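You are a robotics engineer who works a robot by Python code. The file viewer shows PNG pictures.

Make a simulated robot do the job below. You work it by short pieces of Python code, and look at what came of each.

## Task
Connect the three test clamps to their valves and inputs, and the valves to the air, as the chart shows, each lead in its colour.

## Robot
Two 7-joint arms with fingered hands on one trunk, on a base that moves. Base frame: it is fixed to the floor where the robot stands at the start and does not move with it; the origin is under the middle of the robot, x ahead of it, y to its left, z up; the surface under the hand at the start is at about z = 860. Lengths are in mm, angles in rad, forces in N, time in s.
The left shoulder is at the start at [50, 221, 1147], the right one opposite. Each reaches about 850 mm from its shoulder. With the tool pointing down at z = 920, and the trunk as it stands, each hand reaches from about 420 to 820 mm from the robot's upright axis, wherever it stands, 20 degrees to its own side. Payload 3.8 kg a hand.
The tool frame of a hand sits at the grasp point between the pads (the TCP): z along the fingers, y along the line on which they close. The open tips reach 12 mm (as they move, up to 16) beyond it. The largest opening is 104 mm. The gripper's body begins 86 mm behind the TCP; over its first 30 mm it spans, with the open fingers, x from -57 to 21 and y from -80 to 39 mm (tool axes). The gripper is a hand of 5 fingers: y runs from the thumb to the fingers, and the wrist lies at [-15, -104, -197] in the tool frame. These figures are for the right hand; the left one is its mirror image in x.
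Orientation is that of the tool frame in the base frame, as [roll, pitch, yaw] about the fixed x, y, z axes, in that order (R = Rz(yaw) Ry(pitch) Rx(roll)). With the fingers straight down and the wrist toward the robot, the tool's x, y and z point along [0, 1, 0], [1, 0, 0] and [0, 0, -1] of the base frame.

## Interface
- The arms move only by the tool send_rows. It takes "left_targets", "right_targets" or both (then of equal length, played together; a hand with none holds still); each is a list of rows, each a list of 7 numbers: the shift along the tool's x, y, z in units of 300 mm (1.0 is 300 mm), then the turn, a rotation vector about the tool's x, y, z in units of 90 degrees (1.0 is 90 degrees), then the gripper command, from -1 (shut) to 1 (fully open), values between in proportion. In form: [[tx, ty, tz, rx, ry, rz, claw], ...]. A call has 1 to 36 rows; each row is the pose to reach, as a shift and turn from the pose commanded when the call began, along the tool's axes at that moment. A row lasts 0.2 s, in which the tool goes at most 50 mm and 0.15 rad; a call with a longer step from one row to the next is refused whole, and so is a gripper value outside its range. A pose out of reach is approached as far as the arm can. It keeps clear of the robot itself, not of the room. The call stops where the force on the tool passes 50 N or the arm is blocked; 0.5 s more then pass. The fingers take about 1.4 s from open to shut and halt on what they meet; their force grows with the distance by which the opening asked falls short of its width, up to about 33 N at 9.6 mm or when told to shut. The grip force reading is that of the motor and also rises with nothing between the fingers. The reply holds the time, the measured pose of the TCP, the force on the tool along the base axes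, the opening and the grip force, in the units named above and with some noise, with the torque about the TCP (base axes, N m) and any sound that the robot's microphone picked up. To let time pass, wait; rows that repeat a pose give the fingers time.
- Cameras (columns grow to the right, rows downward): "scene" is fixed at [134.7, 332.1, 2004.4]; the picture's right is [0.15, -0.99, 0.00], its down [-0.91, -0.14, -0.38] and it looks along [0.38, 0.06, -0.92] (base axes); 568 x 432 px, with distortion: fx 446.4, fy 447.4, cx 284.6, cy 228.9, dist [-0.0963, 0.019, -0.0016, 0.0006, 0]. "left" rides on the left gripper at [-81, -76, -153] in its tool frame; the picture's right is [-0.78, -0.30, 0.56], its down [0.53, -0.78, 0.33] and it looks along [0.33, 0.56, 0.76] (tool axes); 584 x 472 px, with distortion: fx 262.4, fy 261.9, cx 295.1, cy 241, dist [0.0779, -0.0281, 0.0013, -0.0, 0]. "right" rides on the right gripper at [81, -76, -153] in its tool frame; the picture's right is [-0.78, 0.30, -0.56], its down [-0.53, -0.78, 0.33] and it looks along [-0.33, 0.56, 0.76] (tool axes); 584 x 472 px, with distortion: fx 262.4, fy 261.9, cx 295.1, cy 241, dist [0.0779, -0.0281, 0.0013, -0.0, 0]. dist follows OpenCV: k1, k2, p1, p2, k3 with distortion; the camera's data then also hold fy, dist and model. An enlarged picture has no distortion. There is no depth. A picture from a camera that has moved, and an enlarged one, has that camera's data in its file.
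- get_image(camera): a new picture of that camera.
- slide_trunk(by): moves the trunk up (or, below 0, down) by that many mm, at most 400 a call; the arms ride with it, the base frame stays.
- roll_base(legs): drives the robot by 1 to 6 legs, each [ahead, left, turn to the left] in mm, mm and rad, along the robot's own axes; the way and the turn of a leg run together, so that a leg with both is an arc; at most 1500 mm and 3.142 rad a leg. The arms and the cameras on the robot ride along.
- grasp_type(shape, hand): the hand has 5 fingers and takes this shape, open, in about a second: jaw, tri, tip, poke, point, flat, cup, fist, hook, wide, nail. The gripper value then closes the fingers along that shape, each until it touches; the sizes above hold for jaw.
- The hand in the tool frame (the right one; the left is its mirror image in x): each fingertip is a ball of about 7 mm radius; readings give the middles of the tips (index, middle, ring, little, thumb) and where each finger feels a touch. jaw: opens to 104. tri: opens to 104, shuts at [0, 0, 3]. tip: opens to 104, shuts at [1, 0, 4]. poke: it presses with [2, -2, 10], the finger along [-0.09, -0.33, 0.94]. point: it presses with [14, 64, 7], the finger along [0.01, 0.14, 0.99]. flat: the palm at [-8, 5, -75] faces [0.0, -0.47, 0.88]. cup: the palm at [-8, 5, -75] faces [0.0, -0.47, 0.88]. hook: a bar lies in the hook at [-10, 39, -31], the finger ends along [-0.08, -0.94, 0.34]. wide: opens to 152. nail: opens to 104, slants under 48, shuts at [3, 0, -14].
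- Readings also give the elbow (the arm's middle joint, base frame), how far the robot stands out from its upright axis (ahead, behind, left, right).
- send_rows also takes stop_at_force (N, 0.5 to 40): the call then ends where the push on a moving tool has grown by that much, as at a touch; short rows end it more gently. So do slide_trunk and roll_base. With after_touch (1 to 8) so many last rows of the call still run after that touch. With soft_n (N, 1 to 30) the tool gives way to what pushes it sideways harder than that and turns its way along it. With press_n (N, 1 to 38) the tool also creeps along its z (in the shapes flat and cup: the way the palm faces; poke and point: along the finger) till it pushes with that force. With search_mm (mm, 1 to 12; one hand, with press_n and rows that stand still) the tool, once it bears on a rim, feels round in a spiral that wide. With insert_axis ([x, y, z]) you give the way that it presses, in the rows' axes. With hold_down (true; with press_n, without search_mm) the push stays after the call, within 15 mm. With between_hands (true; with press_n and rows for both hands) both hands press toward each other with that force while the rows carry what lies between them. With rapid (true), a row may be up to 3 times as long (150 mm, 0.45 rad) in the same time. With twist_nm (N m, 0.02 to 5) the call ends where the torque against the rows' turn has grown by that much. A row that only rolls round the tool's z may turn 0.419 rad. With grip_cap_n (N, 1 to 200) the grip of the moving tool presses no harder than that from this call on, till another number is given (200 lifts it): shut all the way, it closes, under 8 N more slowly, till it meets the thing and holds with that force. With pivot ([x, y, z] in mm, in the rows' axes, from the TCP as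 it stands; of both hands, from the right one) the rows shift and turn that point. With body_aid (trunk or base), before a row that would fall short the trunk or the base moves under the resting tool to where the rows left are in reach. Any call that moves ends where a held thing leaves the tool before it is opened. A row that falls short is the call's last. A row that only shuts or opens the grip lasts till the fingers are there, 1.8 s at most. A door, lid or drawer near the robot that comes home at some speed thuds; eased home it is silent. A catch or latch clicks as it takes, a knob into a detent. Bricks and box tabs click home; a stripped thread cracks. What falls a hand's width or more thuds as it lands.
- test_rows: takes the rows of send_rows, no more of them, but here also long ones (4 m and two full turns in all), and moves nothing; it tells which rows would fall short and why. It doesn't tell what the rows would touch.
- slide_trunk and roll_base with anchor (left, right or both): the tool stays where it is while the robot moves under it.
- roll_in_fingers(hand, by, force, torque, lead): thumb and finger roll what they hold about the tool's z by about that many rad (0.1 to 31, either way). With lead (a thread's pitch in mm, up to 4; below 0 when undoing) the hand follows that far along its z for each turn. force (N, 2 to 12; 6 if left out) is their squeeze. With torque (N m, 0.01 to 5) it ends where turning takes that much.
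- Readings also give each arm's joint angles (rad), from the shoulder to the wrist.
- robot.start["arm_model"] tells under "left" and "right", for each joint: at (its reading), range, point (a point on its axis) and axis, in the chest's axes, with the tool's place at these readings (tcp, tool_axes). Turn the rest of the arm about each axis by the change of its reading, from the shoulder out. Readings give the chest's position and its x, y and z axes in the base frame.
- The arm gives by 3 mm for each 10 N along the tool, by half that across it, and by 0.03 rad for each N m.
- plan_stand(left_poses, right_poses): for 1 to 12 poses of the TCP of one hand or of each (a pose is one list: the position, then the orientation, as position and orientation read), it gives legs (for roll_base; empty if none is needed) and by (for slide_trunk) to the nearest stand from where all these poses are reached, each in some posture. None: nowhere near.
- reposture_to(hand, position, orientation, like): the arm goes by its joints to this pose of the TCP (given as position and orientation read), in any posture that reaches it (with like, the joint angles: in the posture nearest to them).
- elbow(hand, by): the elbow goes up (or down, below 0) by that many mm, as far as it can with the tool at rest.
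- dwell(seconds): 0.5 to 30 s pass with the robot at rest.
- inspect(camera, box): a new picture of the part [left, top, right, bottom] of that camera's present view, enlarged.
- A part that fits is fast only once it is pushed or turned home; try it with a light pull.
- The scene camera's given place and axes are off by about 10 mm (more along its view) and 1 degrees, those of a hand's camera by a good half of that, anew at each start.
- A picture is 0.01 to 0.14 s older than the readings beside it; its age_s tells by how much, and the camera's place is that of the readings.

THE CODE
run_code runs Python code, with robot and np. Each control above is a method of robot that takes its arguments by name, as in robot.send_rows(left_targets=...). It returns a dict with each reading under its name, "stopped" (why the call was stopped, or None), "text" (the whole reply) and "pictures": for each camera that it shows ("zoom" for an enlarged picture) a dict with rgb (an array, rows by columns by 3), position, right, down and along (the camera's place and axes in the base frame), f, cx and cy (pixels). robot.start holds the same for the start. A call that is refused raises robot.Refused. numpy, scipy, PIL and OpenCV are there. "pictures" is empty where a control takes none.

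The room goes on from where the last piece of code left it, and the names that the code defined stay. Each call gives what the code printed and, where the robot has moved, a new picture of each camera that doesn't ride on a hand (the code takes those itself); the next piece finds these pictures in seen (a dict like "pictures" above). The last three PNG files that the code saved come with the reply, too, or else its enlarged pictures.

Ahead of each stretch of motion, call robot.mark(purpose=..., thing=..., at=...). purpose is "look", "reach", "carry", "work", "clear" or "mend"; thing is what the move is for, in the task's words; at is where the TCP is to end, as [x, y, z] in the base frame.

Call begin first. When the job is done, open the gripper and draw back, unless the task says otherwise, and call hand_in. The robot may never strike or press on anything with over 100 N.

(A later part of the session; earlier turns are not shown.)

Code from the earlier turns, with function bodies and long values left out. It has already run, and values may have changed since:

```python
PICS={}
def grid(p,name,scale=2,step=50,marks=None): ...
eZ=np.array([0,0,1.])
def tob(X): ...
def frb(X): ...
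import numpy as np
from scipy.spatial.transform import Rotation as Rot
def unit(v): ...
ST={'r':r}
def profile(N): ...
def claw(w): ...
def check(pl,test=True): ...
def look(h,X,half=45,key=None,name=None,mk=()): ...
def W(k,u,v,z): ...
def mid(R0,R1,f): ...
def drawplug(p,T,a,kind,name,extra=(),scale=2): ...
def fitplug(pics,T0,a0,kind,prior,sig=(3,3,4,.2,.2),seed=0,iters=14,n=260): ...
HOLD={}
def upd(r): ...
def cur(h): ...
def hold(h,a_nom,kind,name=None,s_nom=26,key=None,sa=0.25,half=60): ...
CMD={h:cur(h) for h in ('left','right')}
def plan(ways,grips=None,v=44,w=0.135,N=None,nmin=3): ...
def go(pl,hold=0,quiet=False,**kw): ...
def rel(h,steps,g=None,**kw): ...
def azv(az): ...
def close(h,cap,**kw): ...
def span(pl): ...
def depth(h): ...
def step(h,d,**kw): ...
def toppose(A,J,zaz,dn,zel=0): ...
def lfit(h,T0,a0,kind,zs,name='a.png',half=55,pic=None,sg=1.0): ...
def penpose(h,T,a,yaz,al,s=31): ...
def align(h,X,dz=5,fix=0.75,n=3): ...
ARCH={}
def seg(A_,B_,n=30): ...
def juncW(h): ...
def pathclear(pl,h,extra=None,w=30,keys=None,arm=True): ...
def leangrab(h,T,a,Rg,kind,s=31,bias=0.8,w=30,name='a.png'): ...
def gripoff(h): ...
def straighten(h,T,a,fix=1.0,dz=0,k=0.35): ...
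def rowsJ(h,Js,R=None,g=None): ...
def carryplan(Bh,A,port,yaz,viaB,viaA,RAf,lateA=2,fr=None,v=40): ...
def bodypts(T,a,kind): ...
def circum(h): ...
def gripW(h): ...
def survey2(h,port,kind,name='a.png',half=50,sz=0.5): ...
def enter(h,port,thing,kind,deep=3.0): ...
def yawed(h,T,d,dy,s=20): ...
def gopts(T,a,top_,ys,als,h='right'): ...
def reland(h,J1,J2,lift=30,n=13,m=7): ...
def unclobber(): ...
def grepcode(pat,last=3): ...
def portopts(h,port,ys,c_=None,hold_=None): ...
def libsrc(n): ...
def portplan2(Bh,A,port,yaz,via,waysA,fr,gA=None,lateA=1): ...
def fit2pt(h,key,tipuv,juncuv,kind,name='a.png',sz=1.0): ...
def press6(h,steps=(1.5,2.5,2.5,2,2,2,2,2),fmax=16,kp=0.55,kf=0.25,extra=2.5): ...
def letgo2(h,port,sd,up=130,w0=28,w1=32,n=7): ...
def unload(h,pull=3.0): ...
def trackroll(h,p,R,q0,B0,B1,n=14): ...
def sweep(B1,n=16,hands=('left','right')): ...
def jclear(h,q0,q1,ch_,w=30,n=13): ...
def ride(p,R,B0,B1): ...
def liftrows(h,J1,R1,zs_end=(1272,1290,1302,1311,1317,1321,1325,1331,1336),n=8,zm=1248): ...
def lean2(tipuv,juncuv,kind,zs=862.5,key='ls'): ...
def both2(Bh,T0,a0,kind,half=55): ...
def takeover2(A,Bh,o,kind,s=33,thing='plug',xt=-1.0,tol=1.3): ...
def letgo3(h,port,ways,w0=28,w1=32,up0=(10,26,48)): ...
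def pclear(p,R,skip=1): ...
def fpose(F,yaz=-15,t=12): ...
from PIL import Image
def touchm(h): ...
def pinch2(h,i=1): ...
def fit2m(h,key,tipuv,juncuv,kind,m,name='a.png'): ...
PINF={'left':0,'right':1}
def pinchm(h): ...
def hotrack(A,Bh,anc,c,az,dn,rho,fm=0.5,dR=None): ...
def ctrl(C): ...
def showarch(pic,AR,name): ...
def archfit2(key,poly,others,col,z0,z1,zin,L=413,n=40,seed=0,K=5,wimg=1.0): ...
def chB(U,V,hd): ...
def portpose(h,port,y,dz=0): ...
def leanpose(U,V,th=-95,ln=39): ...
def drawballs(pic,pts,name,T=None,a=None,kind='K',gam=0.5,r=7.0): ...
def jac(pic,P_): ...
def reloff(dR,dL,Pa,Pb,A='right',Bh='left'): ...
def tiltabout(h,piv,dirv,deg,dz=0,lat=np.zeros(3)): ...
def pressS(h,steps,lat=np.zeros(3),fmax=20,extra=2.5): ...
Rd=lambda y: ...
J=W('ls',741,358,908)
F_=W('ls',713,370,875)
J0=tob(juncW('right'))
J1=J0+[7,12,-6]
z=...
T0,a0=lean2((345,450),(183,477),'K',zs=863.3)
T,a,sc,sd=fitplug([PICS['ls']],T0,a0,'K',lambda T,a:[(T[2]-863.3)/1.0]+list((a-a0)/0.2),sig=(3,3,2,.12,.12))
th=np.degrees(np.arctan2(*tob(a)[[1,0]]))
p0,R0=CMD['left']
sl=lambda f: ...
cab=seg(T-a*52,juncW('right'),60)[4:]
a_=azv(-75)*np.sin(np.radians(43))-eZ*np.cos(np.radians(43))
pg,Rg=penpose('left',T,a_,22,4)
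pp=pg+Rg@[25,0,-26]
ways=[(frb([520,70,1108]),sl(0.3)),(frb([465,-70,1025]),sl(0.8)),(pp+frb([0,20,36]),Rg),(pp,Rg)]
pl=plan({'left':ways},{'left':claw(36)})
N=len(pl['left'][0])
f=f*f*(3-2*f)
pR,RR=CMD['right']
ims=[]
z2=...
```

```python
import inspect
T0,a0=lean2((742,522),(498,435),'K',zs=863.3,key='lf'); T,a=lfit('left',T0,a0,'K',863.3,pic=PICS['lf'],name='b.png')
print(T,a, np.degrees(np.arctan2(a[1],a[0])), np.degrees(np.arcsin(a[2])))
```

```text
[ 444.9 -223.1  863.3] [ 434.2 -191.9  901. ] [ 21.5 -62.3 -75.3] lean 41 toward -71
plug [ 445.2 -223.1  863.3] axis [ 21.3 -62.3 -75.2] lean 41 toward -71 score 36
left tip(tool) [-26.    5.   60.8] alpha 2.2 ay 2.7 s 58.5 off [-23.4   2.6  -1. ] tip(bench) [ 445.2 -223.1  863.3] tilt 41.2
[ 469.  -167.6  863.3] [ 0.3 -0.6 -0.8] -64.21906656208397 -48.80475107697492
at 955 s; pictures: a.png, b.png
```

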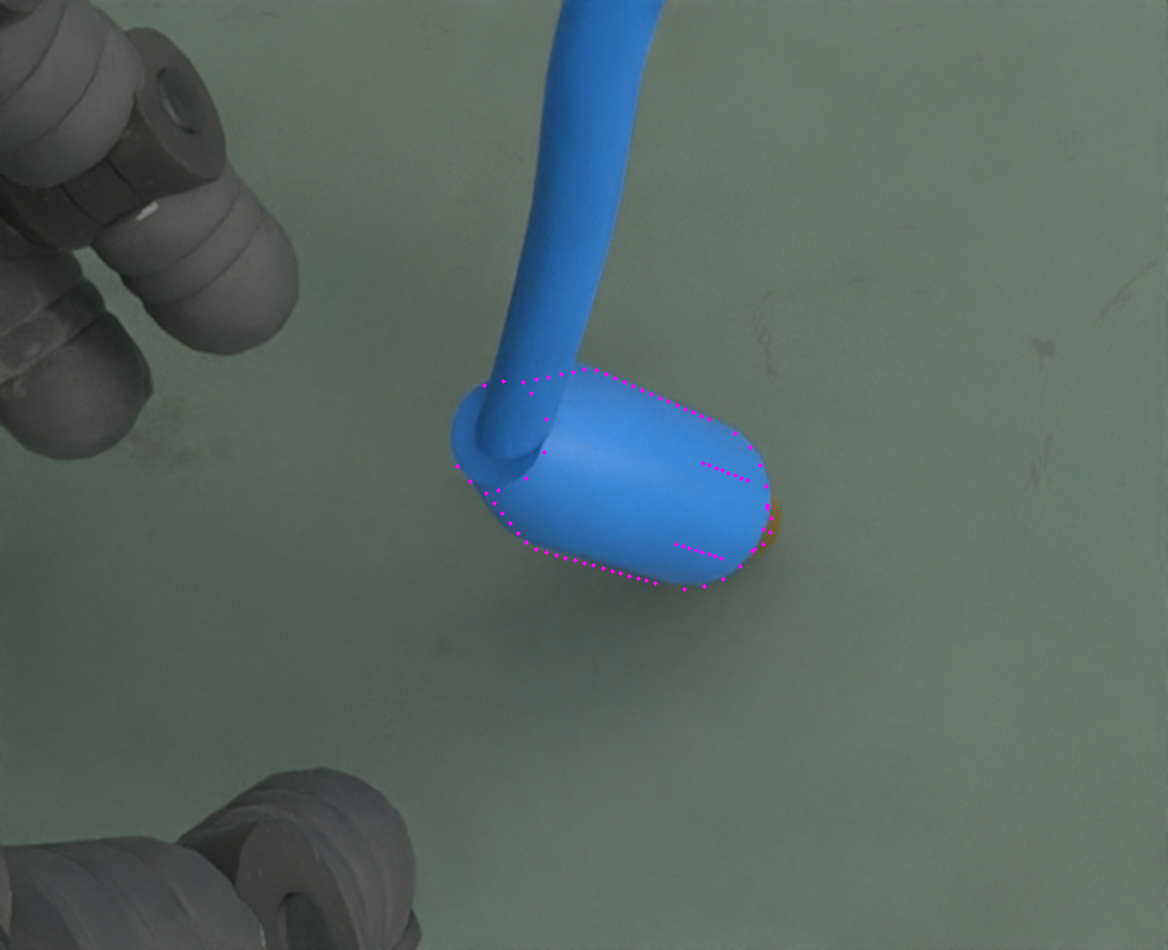

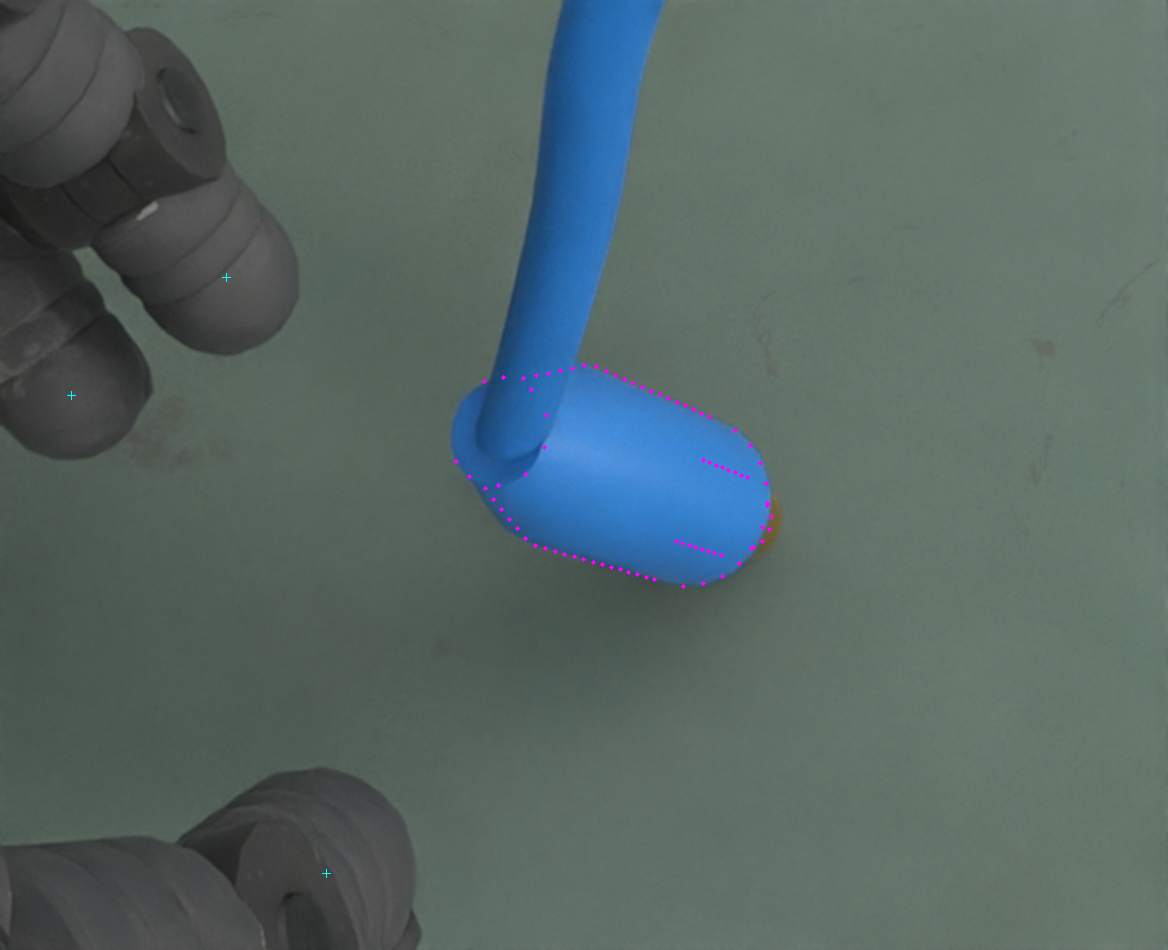

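```python
pg,Rg=penpose('left',T,a,24,3.5)
print(tob(pg), tob(Rg[:,1]*100), tob(Rg[:,2]*100))
robot.mark(purpose='reach',thing='blue lead, lower plug',at=[float(x) for x in pg])
T2,a2=leangrab('left',T,a,Rg,'K',bias=0.5)
```

```text
[ 437.4 -202.3  889. ] [92.8 37.  -4.5] [ 19.3 -58.  -79.1]
["left joints allow a turn about the tool's z of: [2.618, -1.571]"]
err [ 2.2  0.5 -0.1] 0.005 t 956.1 None [] left [ 437.8 -202.3  888.1] F [-0.2, 0.3, -0.4] w 28.5 g 0.0 tips [-9.2, 22.1, 4.8] [0.5, -23.9, 3.1] touch []
plug [ 444.4 -223.6  862.8] axis [ 19.9 -63.9 -74.3] lean 42 toward -73 score 41
left tip(tool) [-2.7  0.2 34.4] alpha 4.5 ay -0.9 s 30.8 off [-0.5  1.4 -0. ] tip(bench) [ 444.4 -223.6  862.8] tilt 42.0
at 956 s; pictures: scene, a.png
```

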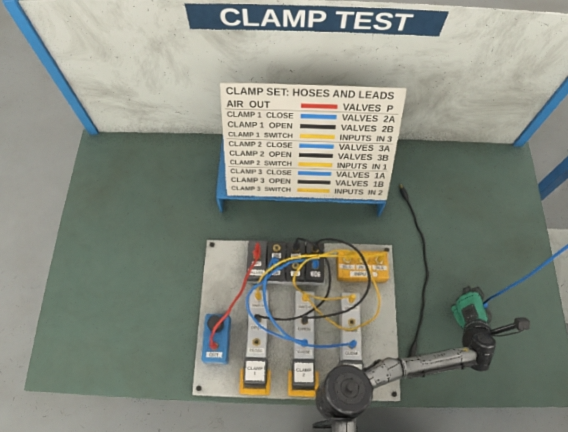

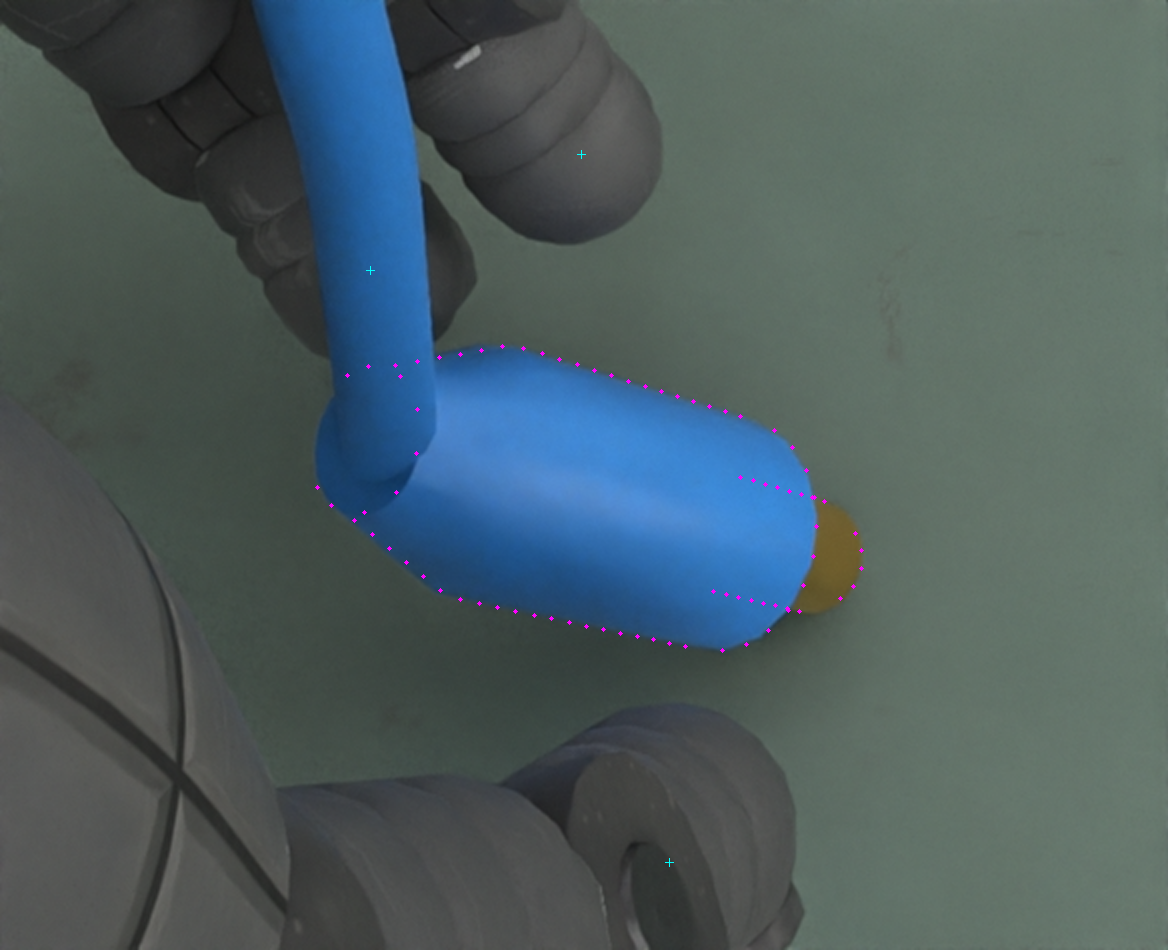

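```python
R=CMD['left'][1]
d=R@np.array([-1.1,0.8,0])
rel('left',[d*0.7,d])
close('left',18)
hold('left',cur('left')[1].T@a2,'K','a.png',s_nom=31)
print(circum('left'))
portopts('left','C1C',(-10,-30,-40,-50,-65),hold_=HOLD['left'])
portopts('left','2A',(10,-10,-20,-30,-45),hold_=HOLD['left'])
```

```text
["left joints allow a turn about the tool's z of: [2.618, -1.571]"]
err [ 0.8  1.2 -1. ] 0.004 t 956.9 None [] left [ 440.2 -203.8  890. ] F [0.3, -0.7, 0.1] w 28.5 g 0.0 tips [-9.2, 22.1, 4.8] [0.5, -23.9, 3.1] touch []
   moved [ 2.5 -1.1  1.6]
t 958.4 None [] left [ 440.1 -203.5  890. ] F [0.7, -0.2, -0.4] w 4.8 g 12.7 tips [-9.6, 6.8, 5.2] [0.1, -11.9, 3.7] touch [[-3.8, 4.7, 5.1], [7.4, 8.6, 3.7], [1.5, -6.2, 4.2]]
score 20 left tip(tool) [-0.4  0.1 32.6] alpha 6.0 ay -4.4 s 28.2 off [2.7 2.9 0.5] tip(bench) [ 445.6 -221.9  864.5] tilt 43.9
(array([3.4, 1.7, 4.2]), np.float64(13.981598061710887))
C1C -10 [(0.38, {'R': 22, 'B1': 12, 'B2': 10}, 151, (28.4, 'head')), (0.39, {'B1': 1, 'K1': 19, 'B2': 9}, 147, (9.2, 'head'))]
C1C -30 [(0.52, {'R': 21, 'B1': 15, 'B2': 10}, 139, (29.3, 'head')), (0.53, {'B1': 4, 'K1': 22, 'B2': 11}, 130, (9.9, 'clamp'))]
C1C -40 [(0.6, {'R': 18, 'B1': 14, 'B2': 13}, 131, (30.3, 'head')), (0.61, {'R': 18, 'B1': 4, 'K1': 25, 'B2': 13}, 123, (9.9, 'clamp'))]
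C1C -50 [(0.7, {'R': 16, 'B1': 14, 'B2': 14}, 126, (31.7, 'head')), (0.7, {'R': 11, 'B1': 4, 'B2': 16}, 115, (9.9, 'clamp'))]
C1C -65 [(0.72, {'R': 7, 'B1': 15, 'B2': 15}, 113, (34.5, 'head')), (0.75, {'R': 0, 'B1': 4, 'B2': 17}, 100, (9.9, 'clamp'))]
2A 10 [(0.91, {'B1': -1, 'K1': 16, 'B2': 24, 'Y2': -6, 'Y3': -4}, 118, (41.8, 'valves')), (0.95, {'B1': 4, 'K1': 8, 'B2': 12, 'Y2': 0, 'Y3': 6}, 100, (14.8, 'valves'))]
2A -10 [(1.01, {'B1': 4, 'K1': 15, 'Y2': 1, 'Y3': -7}, 91, (41.8, 'valves')), (1.02, {'B1': 11, 'K1': 7, 'B2': 16, 'Y2': 0, 'Y3': -2}, 77, (14.8, 'valves'))]
2A -20 [(1.06, {'B1': 7, 'K1': 15, 'Y2': 4, 'Y3': -4}, 78, (41.8, 'valves')), (1.07, {'B1': 12, 'K1': 8, 'B2': 16, 'Y2': -1, 'Y3': -3, 'K2': 25}, 63, (14.8, 'valves'))]
2A -30 [(1.03, {'B1': 6, 'K1': 16, 'Y2': 7, 'Y3': 1}, 64, (41.8, 'valves')), (1.02, {'B1': 7, 'K1': 10, 'B2': 16, 'Y2': -4, 'Y3': 1}, 47, (14.8, 'valves'))]
2A -45 [(0.87, {'B1': -3, 'K1': 19, 'B2': 22, 'Y2': 2, 'Y3': 4}, 45, (41.8, 'valves')), (0.86, {'R': 13, 'B1': 1, 'K1': 12, 'B2': 17, 'Y2': -8, 'Y3': -2}, 26, (14.8, 'valves'))]
at 959 s; pictures: scene, a.png
```

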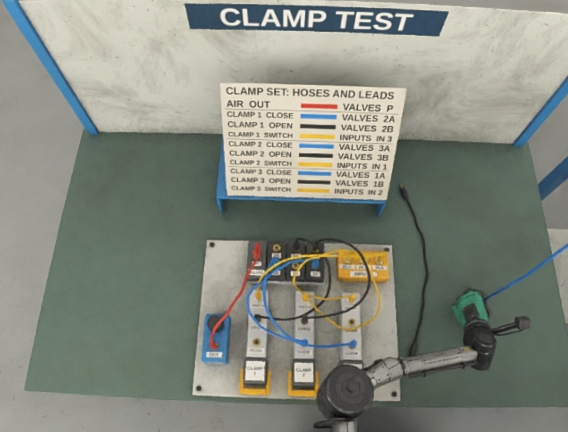

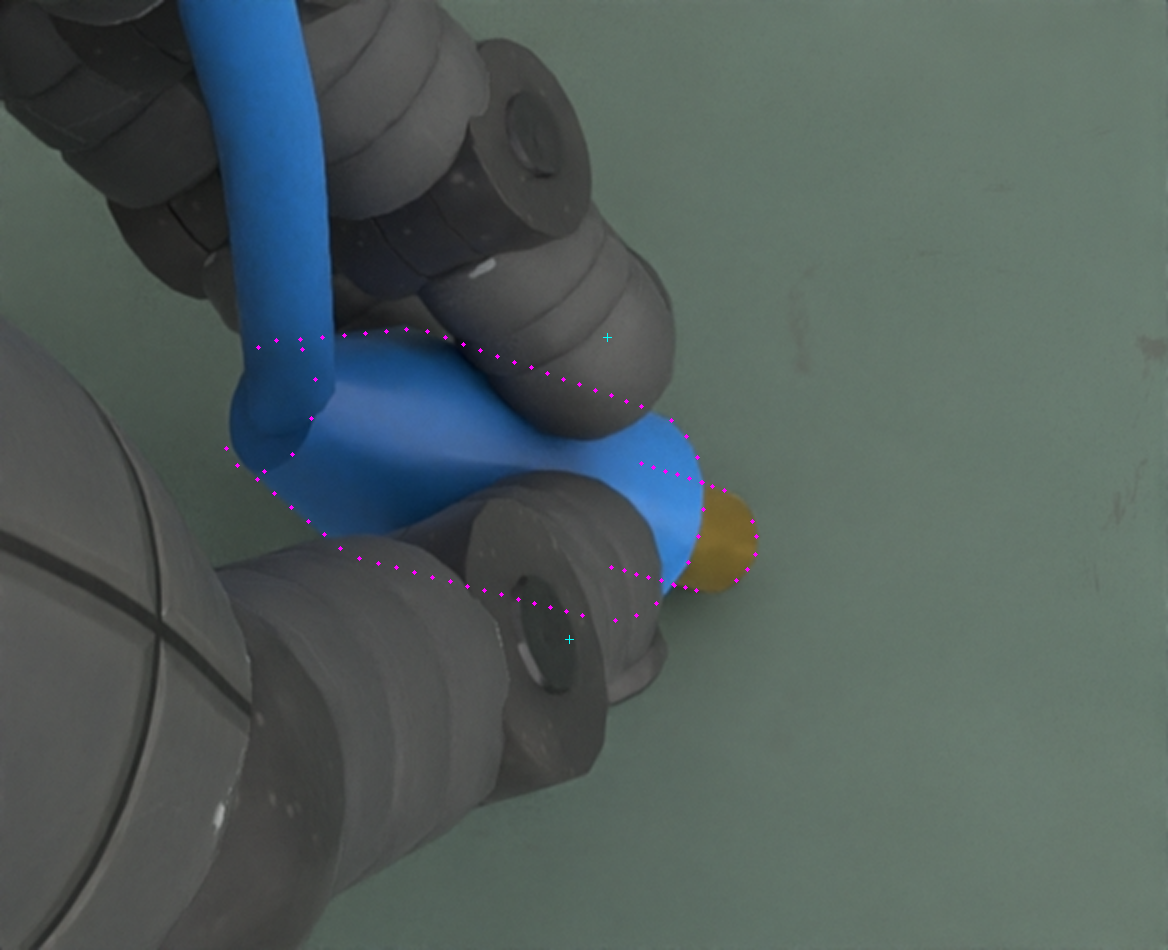

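```python
z=look('scene',frb([430,290,960]),200,'sc1')
Image.fromarray(z['rgb']).resize((z['rgb'].shape[1]*2,z['rgb'].shape[0]*2),Image.LANCZOS).save('a.png')
for k,v in ARCH.items():
    v=np.array(v); print(k, [list(np.round(tob(x[:3])).astype(int)) for x in v[::max(1,len(v)//9)]])
```

```text
R [[np.int64(315), np.int64(476), np.int64(961)], [np.int64(317), np.int64(468), np.int64(1030)], [np.int64(338), np.int64(449), np.int64(1066)], [np.int64(373), np.int64(427), np.int64(1079)], [np.int64(414), np.int64(405), np.int64(1077)], [np.int64(457), np.int64(389), np.int64(1065)], [np.int64(495), np.int64(379), np.int64(1048)], [np.int64(526), np.int64(376), np.int64(1028)], [np.int64(546), np.int64(379), np.int64(1006)], [np.int64(552), np.int64(383), np.int64(983)]]
B1 [[np.int64(328), np.int64(261), np.int64(957)], [np.int64(334), np.int64(299), np.int64(954)], [np.int64(346), np.int64(336), np.int64(952)], [np.int64(365), np.int64(370), np.int64(954)], [np.int64(394), np.int64(393), np.int64(968)], [np.int64(429), np.int64(394), np.int64(984)], [np.int64(454), np.int64(369), np.int64(1003)], [np.int64(476), np.int64(338), np.int64(1018)], [np.int64(498), np.int64(306), np.int64(1017)], [np.int64(513), np.int64(268), np.int64(1002)]]
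K1 [[np.int64(383), np.int64(375), np.int64(957)], [np.int64(384), np.int64(338), np.int64(936)], [np.int64(386), np.int64(299), np.int64(919)], [np.int64(398), np.int64(262), np.int64(918)], [np.int64(419), np.int64(229), np.int64(922)], [np.int64(449), np.int64(206), np.int64(930)], [np.int64(481), np.int64(201), np.int64(960)], [np.int64(510), np.int64(210), np.int64(991)], [np.int64(543), np.int64(230), np.int64(992)], [np.int64(570), np.int64(262), np.int64(984)]]
Y1 [[np.int64(439), np.int64(261), np.int64(957)], [np.int64(412), np.int64(235), np.int64(934)], [np.int64(388), np.int64(205), np.int64(916)], [np.int64(368), np.int64(169), np.int64(916)], [np.int64(370), np.int64(132), np.int64(928)], [np.int64(386), np.int64(97), np.int64(944)], [np.int64(419), np.int64(86), np.int64(965)], [np.int64(454), np.int64(94), np.int64(983)], [np.int64(494), np.int64(105), np.int64(982)], [np.int64(529), np.int64(127), np.int64(971)]]
B2 [[np.int64(328), np.int64(146), np.int64(957)], [np.int64(320), np.int64(183), np.int64(960)], [np.int64(316), np.int64(221), np.int64(964)], [np.int64(319), np.int64(258), np.int64(971)], [np.int64(330), np.int64(293), np.int64(983)], [np.int64(350), np.int64(322), np.int64(995)], [np.int64(377), np.int64(343), np.int64(1012)], [np.int64(409), np.int64(353), np.int64(1025)], [np.int64(447), np.int64(355), np.int64(1025)], [np.int64(486), np.int64(348), np.int64(1015)]]
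Y2 [[np.int64(439), np.int64(376), np.int64(957)], [np.int64(460), np.int64(367), np.int64(1010)], [np.int64(481), np.int64(342), np.int64(1031)], [np.int64(500), np.int64(312), np.int64(1032)], [np.int64(512), np.int64(277), np.int64(1024)], [np.int64(518), np.int64(241), np.int64(1017)], [np.int64(519), np.int64(205), np.int64(1014)], [np.int64(521), np.int64(168), np.int64(1011)], [np.int64(523), np.int64(131), np.int64(1006)], [np.int64(529), np.int64(93), np.int64(995)]]
Y3 [[np.int64(438), np.int64(146), np.int64(957)], [np.int64(436), np.int64(181), np.int64(938)], [np.int64(438), np.int64(218), np.int64(923)], [np.int64(447), np.int64(255), np.int64(927)], [np.int64(463), np.int64(286), np.int64(957)], [np.int64(493), np.int64(283), np.int64(983)], [np.int64(514), np.int64(256), np.int64(1000)], [np.int64(524), np.int64(221), np.int64(1012)], [np.int64(536), np.int64(184), np.int64(1006)], [np.int64(543), np.int64(143), np.int64(980)]]
K2 [[np.int64(383), np.int64(262), np.int64(957)], [np.int64(384), np.int64(224), np.int64(975)], [np.int64(388), np.int64(189), np.int64(992)], [np.int64(399), np.int64(156), np.int64(1010)], [np.int64(422), np.int64(131), np.int64(1029)], [np.int64(454), np.int64(122), np.int64(1042)], [np.int64(490), np.int64(128), np.int64(1050)], [np.int64(520), np.int64(148), np.int64(1055)], [np.int64(543), np.int64(179), np.int64(1046)], [np.int64(563), np.int64(213), np.int64(1009)]]
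at 961 s; pictures: a.png
```

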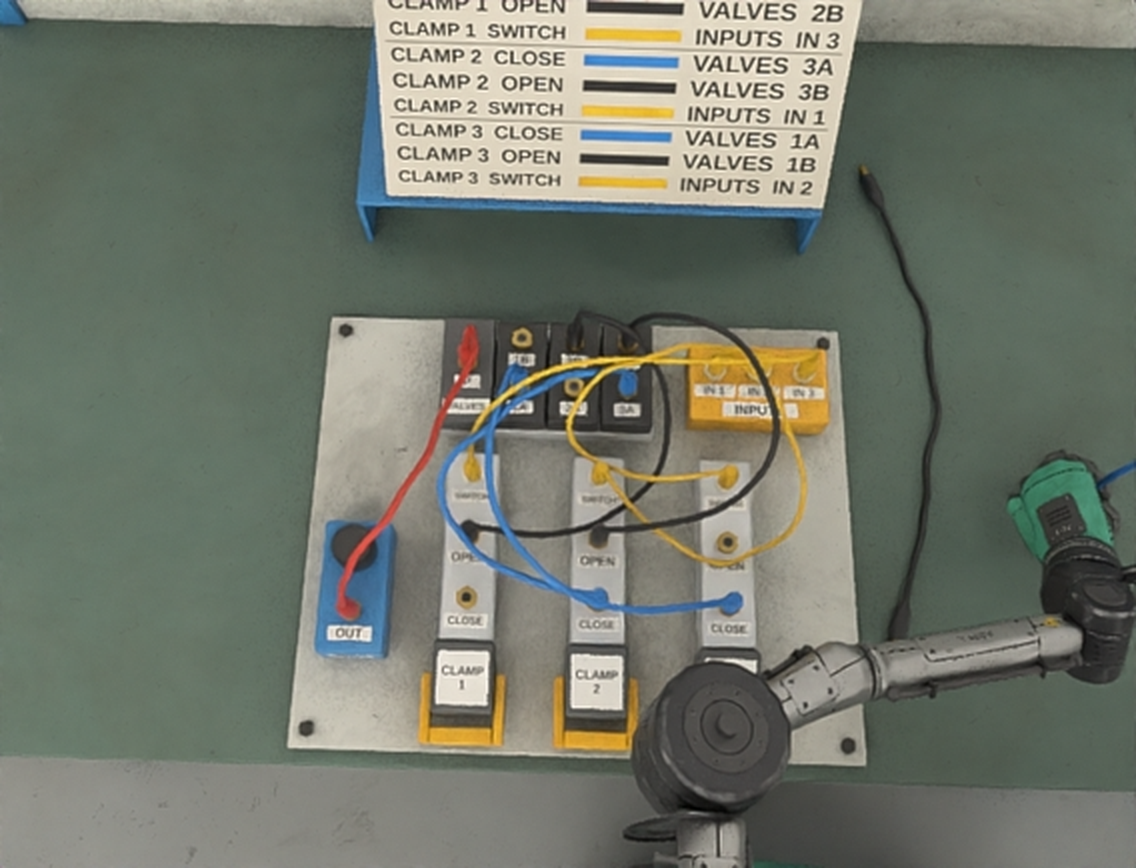

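```python
RAf=toppose('right',[0,0,0],25,-58,-38)[1]
viaB=[[422,-200,965],[405,-90,1070],[372,70,1100],[340,235,1095],[326,345,1062],[326,372,1015]]
viaA=[[468,-232,1350],[450,-200,1380],[420,-80,1365],[395,50,1335],[378,135,1295],[372,168,1258]]
pl,pH=carryplan('left','right','C1C',-42,viaB,viaA,RAf,lateA=3)
print(len(pl['left'][0]))
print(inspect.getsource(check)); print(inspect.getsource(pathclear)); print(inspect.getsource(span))
```

```text
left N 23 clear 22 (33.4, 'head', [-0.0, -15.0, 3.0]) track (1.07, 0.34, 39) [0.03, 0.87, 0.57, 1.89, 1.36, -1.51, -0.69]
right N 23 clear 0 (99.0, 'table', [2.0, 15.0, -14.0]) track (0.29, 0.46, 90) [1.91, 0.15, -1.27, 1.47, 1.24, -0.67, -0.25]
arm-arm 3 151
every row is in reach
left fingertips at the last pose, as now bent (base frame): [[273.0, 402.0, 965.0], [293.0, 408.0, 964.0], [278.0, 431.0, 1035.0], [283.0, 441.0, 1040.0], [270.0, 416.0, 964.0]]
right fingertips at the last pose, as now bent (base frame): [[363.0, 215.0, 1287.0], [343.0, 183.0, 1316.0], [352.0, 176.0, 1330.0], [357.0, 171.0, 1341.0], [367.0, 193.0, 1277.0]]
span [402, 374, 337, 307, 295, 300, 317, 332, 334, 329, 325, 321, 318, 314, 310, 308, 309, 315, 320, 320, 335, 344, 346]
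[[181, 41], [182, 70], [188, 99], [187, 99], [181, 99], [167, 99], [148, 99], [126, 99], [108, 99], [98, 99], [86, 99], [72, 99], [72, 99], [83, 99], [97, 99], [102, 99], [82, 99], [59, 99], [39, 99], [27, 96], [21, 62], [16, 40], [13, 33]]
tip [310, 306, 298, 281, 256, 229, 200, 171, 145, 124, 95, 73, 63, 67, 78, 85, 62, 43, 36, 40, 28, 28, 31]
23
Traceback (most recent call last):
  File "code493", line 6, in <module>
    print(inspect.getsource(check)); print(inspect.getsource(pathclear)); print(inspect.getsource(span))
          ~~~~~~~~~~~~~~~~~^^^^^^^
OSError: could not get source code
at 961 s; pictures: scene
```

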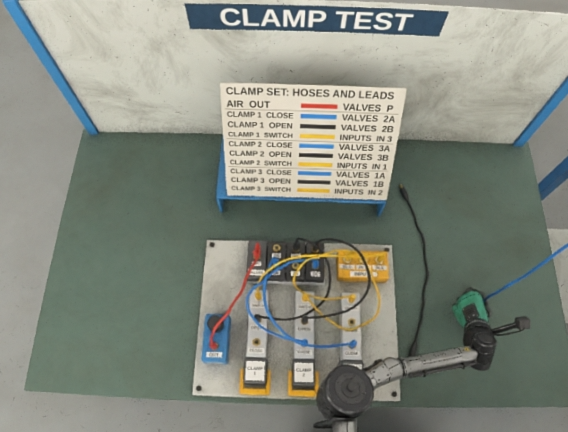

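```python
robot.mark(purpose='carry',thing='blue lead to CLAMP 1 CLOSE',at=[float(x) for x in pH])
go(pl,hold=1)
T,a,X=survey2('left','C1C','K'); print(circum('left'))
```

```text
["left joints allow a turn about the tool's z of: [2.618, -3.142]", "right joints allow a turn about the tool's z of: [0.0, -1.396]"]
err [ 4.  -1.  -2.8] 0.003 t 965.9 None [] left [322.4 375.7 968.8] F [0.2, -0.2, -0.6] w 3.3 g 12.6 tips [-7.4, 0.7, 2.4] [-1.0, -7.5, 1.7] touch [[7.0, 13.0, 5.0], [-1.1, -1.9, 3.6]]
err [ 0.3 -3.3 -0.2] 0.008 t 965.9 None [] right [ 399.7  165.3 1276. ] F [0.1, 0.1, -0.8] w 10.2 g 12.0 tips [3.0, 11.1, -13.7] [2.6, -14.1, -15.3] touch [[2.8, 6.8, -13.4], [3.8, -8.7, -15.2]]
score 24 left tip(tool) [-1.7  1.1 32.7] alpha 7.7 ay -6.8 s 29.5 off [2.7 3.9 0.8] tip(bench) [324.8 375.2 936.7] tilt 3.0
  socket shift [ 0.2 -1.1  0.8]  tip-hole [-4.3  0.6 15.8]  axis [ -5.3   0.9 -99.9] hole px [728.6 491.4]
(array([5.4, 4.1, 3.3]), np.float64(13.243858160716897))
at 966 s; pictures: scene, a.png
```

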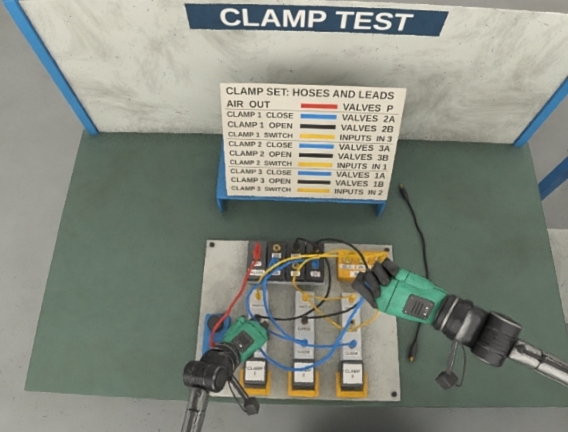

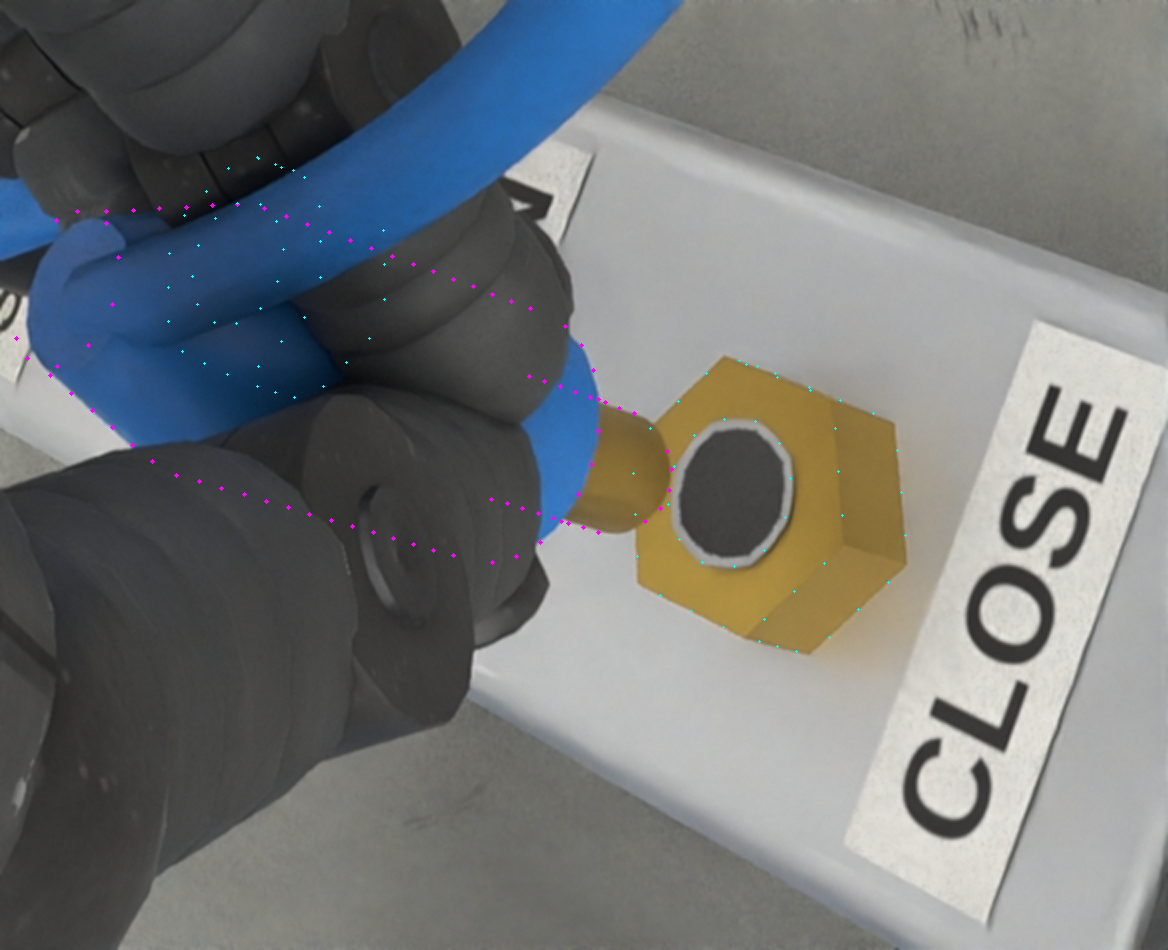

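```python
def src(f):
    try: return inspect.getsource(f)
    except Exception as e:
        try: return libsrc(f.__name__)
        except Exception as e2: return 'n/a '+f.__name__
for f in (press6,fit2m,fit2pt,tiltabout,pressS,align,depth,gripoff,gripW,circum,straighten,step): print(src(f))
print(PINF); r=ST['r']; print({k:r[k] for k in r if k.startswith('left') and 'pic' not in k})
```

```text
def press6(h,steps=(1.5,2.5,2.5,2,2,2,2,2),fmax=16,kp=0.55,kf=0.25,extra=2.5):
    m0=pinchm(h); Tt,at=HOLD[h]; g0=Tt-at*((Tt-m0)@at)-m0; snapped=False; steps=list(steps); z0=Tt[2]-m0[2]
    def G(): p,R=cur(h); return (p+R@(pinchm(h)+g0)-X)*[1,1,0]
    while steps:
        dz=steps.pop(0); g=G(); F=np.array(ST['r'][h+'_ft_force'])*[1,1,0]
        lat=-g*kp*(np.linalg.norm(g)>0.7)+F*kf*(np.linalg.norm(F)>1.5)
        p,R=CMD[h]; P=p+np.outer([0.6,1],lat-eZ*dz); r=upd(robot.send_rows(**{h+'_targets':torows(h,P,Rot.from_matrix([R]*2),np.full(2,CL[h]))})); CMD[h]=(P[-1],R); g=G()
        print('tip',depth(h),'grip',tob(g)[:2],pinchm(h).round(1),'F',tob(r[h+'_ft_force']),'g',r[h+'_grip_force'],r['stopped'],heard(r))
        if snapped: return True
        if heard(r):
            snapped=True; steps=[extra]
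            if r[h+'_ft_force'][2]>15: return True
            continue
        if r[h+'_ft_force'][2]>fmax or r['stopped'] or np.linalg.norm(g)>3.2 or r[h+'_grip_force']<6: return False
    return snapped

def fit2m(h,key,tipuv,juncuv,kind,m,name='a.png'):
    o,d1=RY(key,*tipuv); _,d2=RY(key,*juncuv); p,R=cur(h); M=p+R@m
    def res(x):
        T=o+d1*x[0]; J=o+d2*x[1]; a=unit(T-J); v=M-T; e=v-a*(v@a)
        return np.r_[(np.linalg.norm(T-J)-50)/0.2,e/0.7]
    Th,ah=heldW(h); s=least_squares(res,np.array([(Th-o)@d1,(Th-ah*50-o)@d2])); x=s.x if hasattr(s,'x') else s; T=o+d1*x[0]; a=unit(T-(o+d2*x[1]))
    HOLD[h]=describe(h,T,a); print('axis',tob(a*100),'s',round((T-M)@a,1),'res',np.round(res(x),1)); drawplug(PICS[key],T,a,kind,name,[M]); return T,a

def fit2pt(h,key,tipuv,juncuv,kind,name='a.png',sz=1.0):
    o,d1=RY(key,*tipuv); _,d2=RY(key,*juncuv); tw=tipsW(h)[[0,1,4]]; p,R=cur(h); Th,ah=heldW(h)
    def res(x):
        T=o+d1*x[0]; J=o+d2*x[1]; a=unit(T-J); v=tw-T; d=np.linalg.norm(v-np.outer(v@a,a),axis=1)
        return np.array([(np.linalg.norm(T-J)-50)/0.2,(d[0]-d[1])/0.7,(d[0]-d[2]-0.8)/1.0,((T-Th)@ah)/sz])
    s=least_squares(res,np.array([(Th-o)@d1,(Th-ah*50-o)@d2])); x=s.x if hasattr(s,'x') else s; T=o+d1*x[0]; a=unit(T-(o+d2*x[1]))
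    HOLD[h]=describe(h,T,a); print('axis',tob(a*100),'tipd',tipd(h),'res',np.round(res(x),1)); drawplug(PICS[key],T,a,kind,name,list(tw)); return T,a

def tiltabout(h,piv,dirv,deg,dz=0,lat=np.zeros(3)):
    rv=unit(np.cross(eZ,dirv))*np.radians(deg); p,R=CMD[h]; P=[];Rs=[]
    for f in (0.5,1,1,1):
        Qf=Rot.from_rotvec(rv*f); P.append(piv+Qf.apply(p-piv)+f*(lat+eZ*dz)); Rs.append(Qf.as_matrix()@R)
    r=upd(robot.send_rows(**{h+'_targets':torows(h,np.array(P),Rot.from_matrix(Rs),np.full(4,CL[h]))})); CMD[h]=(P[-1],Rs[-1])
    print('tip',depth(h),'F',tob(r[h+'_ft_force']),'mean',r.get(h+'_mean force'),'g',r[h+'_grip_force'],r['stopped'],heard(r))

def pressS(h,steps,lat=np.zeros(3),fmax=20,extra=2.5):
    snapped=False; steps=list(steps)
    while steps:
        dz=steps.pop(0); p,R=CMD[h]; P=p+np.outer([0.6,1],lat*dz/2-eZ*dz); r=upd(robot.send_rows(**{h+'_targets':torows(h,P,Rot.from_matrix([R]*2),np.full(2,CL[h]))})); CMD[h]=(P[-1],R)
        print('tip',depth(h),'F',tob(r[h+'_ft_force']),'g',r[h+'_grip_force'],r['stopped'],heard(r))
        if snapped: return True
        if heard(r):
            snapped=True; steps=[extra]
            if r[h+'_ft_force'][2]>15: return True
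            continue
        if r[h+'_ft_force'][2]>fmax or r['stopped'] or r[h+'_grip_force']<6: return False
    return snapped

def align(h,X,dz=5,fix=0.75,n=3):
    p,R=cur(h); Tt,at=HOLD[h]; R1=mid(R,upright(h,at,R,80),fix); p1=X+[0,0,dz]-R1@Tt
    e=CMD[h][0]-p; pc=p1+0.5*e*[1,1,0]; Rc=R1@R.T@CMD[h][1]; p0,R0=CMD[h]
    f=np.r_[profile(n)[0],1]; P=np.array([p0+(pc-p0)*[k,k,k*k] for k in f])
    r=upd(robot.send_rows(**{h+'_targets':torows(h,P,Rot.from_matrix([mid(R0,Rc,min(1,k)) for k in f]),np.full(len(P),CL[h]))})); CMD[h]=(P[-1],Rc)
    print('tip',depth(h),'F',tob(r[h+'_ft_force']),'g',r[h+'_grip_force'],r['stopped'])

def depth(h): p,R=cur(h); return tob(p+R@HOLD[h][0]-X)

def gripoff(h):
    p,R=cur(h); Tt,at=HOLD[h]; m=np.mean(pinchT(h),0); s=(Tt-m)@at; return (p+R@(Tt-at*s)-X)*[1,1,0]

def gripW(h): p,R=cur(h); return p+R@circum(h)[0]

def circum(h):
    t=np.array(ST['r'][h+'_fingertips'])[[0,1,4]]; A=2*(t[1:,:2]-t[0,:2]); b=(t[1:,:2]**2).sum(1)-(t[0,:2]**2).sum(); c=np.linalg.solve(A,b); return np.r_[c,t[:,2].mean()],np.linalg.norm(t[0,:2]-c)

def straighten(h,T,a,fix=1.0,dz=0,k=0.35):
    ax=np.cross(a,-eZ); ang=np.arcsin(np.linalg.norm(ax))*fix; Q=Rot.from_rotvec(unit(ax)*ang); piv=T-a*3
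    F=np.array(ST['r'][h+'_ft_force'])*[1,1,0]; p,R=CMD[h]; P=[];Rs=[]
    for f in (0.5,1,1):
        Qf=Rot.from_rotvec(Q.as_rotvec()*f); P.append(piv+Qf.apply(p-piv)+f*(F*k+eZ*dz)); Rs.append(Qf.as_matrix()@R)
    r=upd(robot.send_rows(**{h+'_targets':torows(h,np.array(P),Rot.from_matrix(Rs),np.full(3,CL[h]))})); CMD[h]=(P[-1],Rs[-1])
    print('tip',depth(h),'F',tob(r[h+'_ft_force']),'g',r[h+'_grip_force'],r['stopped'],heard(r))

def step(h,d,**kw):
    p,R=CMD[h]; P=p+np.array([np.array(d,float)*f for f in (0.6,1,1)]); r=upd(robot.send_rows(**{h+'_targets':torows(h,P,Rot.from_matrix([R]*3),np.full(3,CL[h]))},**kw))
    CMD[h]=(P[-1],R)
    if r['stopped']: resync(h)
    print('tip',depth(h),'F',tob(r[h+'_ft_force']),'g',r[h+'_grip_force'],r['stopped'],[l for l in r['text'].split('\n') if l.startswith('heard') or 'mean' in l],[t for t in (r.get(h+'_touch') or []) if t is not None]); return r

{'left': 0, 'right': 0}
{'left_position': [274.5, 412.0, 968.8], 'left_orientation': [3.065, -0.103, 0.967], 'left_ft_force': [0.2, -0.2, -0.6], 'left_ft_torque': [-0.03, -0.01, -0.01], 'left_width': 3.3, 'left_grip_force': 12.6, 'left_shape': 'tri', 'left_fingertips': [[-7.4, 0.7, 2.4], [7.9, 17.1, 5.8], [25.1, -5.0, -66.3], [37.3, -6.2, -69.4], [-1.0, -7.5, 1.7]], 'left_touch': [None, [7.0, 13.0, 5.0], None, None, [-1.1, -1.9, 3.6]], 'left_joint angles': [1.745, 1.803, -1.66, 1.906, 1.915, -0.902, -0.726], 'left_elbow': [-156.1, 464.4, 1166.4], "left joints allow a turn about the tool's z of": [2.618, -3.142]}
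at 966 s; pictures: none, as the robot has not moved
```

```python
PINF['left']=1
m=pinchm('left'); print(m)
T,a=fit2m('left','last_left',(619,472),(78,293),'K',m+np.array([0.7,-0.3,0]),'b.png')
X=W('last_left',733,494,X[2]); print(tob(X),tob(T-X))
```

```text
[3.5 4.8 3.8]
left tip(tool) [ 0.   2.8 34.4] alpha 5.9 ay -5.0 s 31.0 off [3.5 4.8 0.8] tip(bench) [327.4 375.4 935.4] tilt 0.8
axis [  -0.7    1.1 -100. ] s 30.9 res [-0.  -0.3  1.9  0. ]
[328.7 374.7 920.9] [-1.3  0.7 14.4]
at 966 s; pictures: b.png
```

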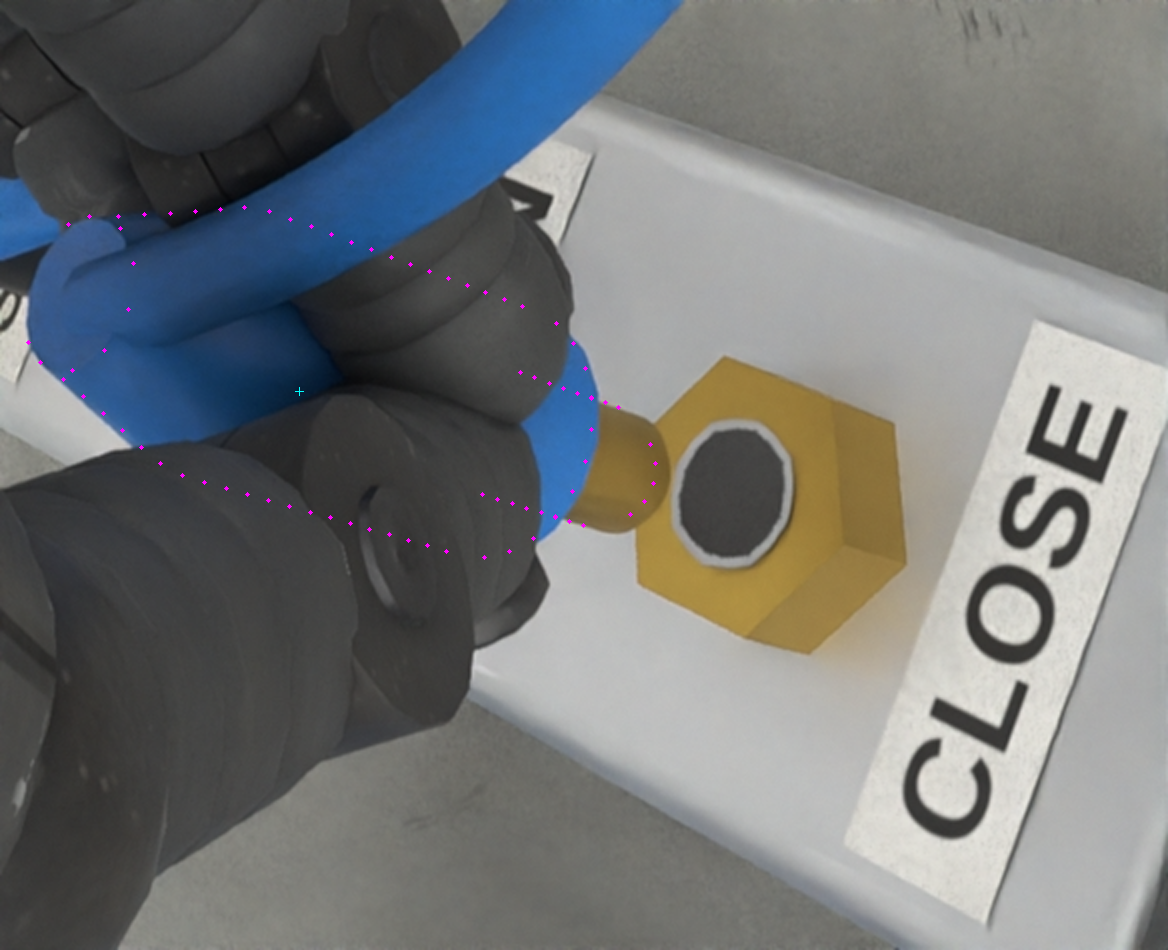

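```python
T,a=fit2m('left','last_left',(633,477),(76,294),'K',m+np.array([0.7,-0.3,0]),'b.png')
print(tob(X),tob(T-X))
```

```text
left tip(tool) [-0.7  2.1 34.6] alpha 7.2 ay -6.1 s 31.2 off [3.6 4.7 1. ] tip(bench) [326.4 375.4 935. ] tilt 2.2
axis [ -3.8   0.7 -99.9] s 31.3 res [-0.  -0.3  1.8  0. ]
[328.7 374.7 920.9] [-2.3  0.7 14.1]
at 966 s; pictures: b.png
```

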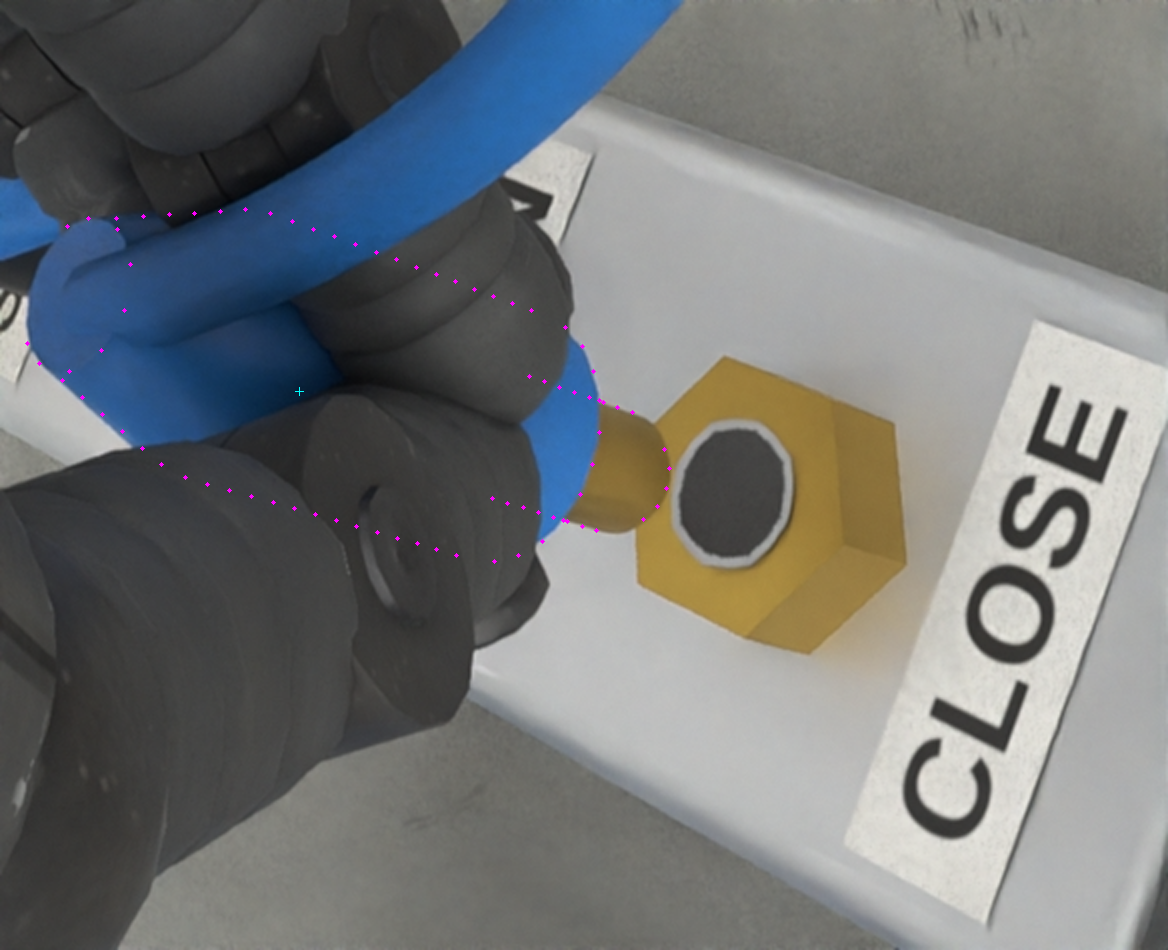

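```python
enter('left','C1C','blue plug into CLAMP 1 CLOSE','K',deep=3)
print(ST['r']['left_fingertips'],ST['r']['left_touch'])
```

```text
tip [ 0.5 -1.8  2.6] F [-1.3  0.3 -0.5] g 12.3 None
tip [ 0.7 -1.8  2.1] F [ 1.5  0.4 -0.4] g 12.5 None [] [[6.9, 13.4, 4.8], [-0.3, -1.9, 2.6]]
tip [ 0.4  1.2 -3.6] F [0.  0.9 0.4] grip [ 1.1  3.8 28.3] (array([5.4, 4.1, 3.3]), np.float64(13.243858160716897))
[[-7.4, 0.7, 2.4], [7.9, 17.1, 5.8], [25.1, -5.0, -66.3], [37.3, -6.2, -69.4], [-1.0, -7.5, 1.7]] [None, [6.9, 13.2, 5.3], None, None, [-1.0, -1.2, 3.3]]
at 969 s; pictures: scene, a.png
```

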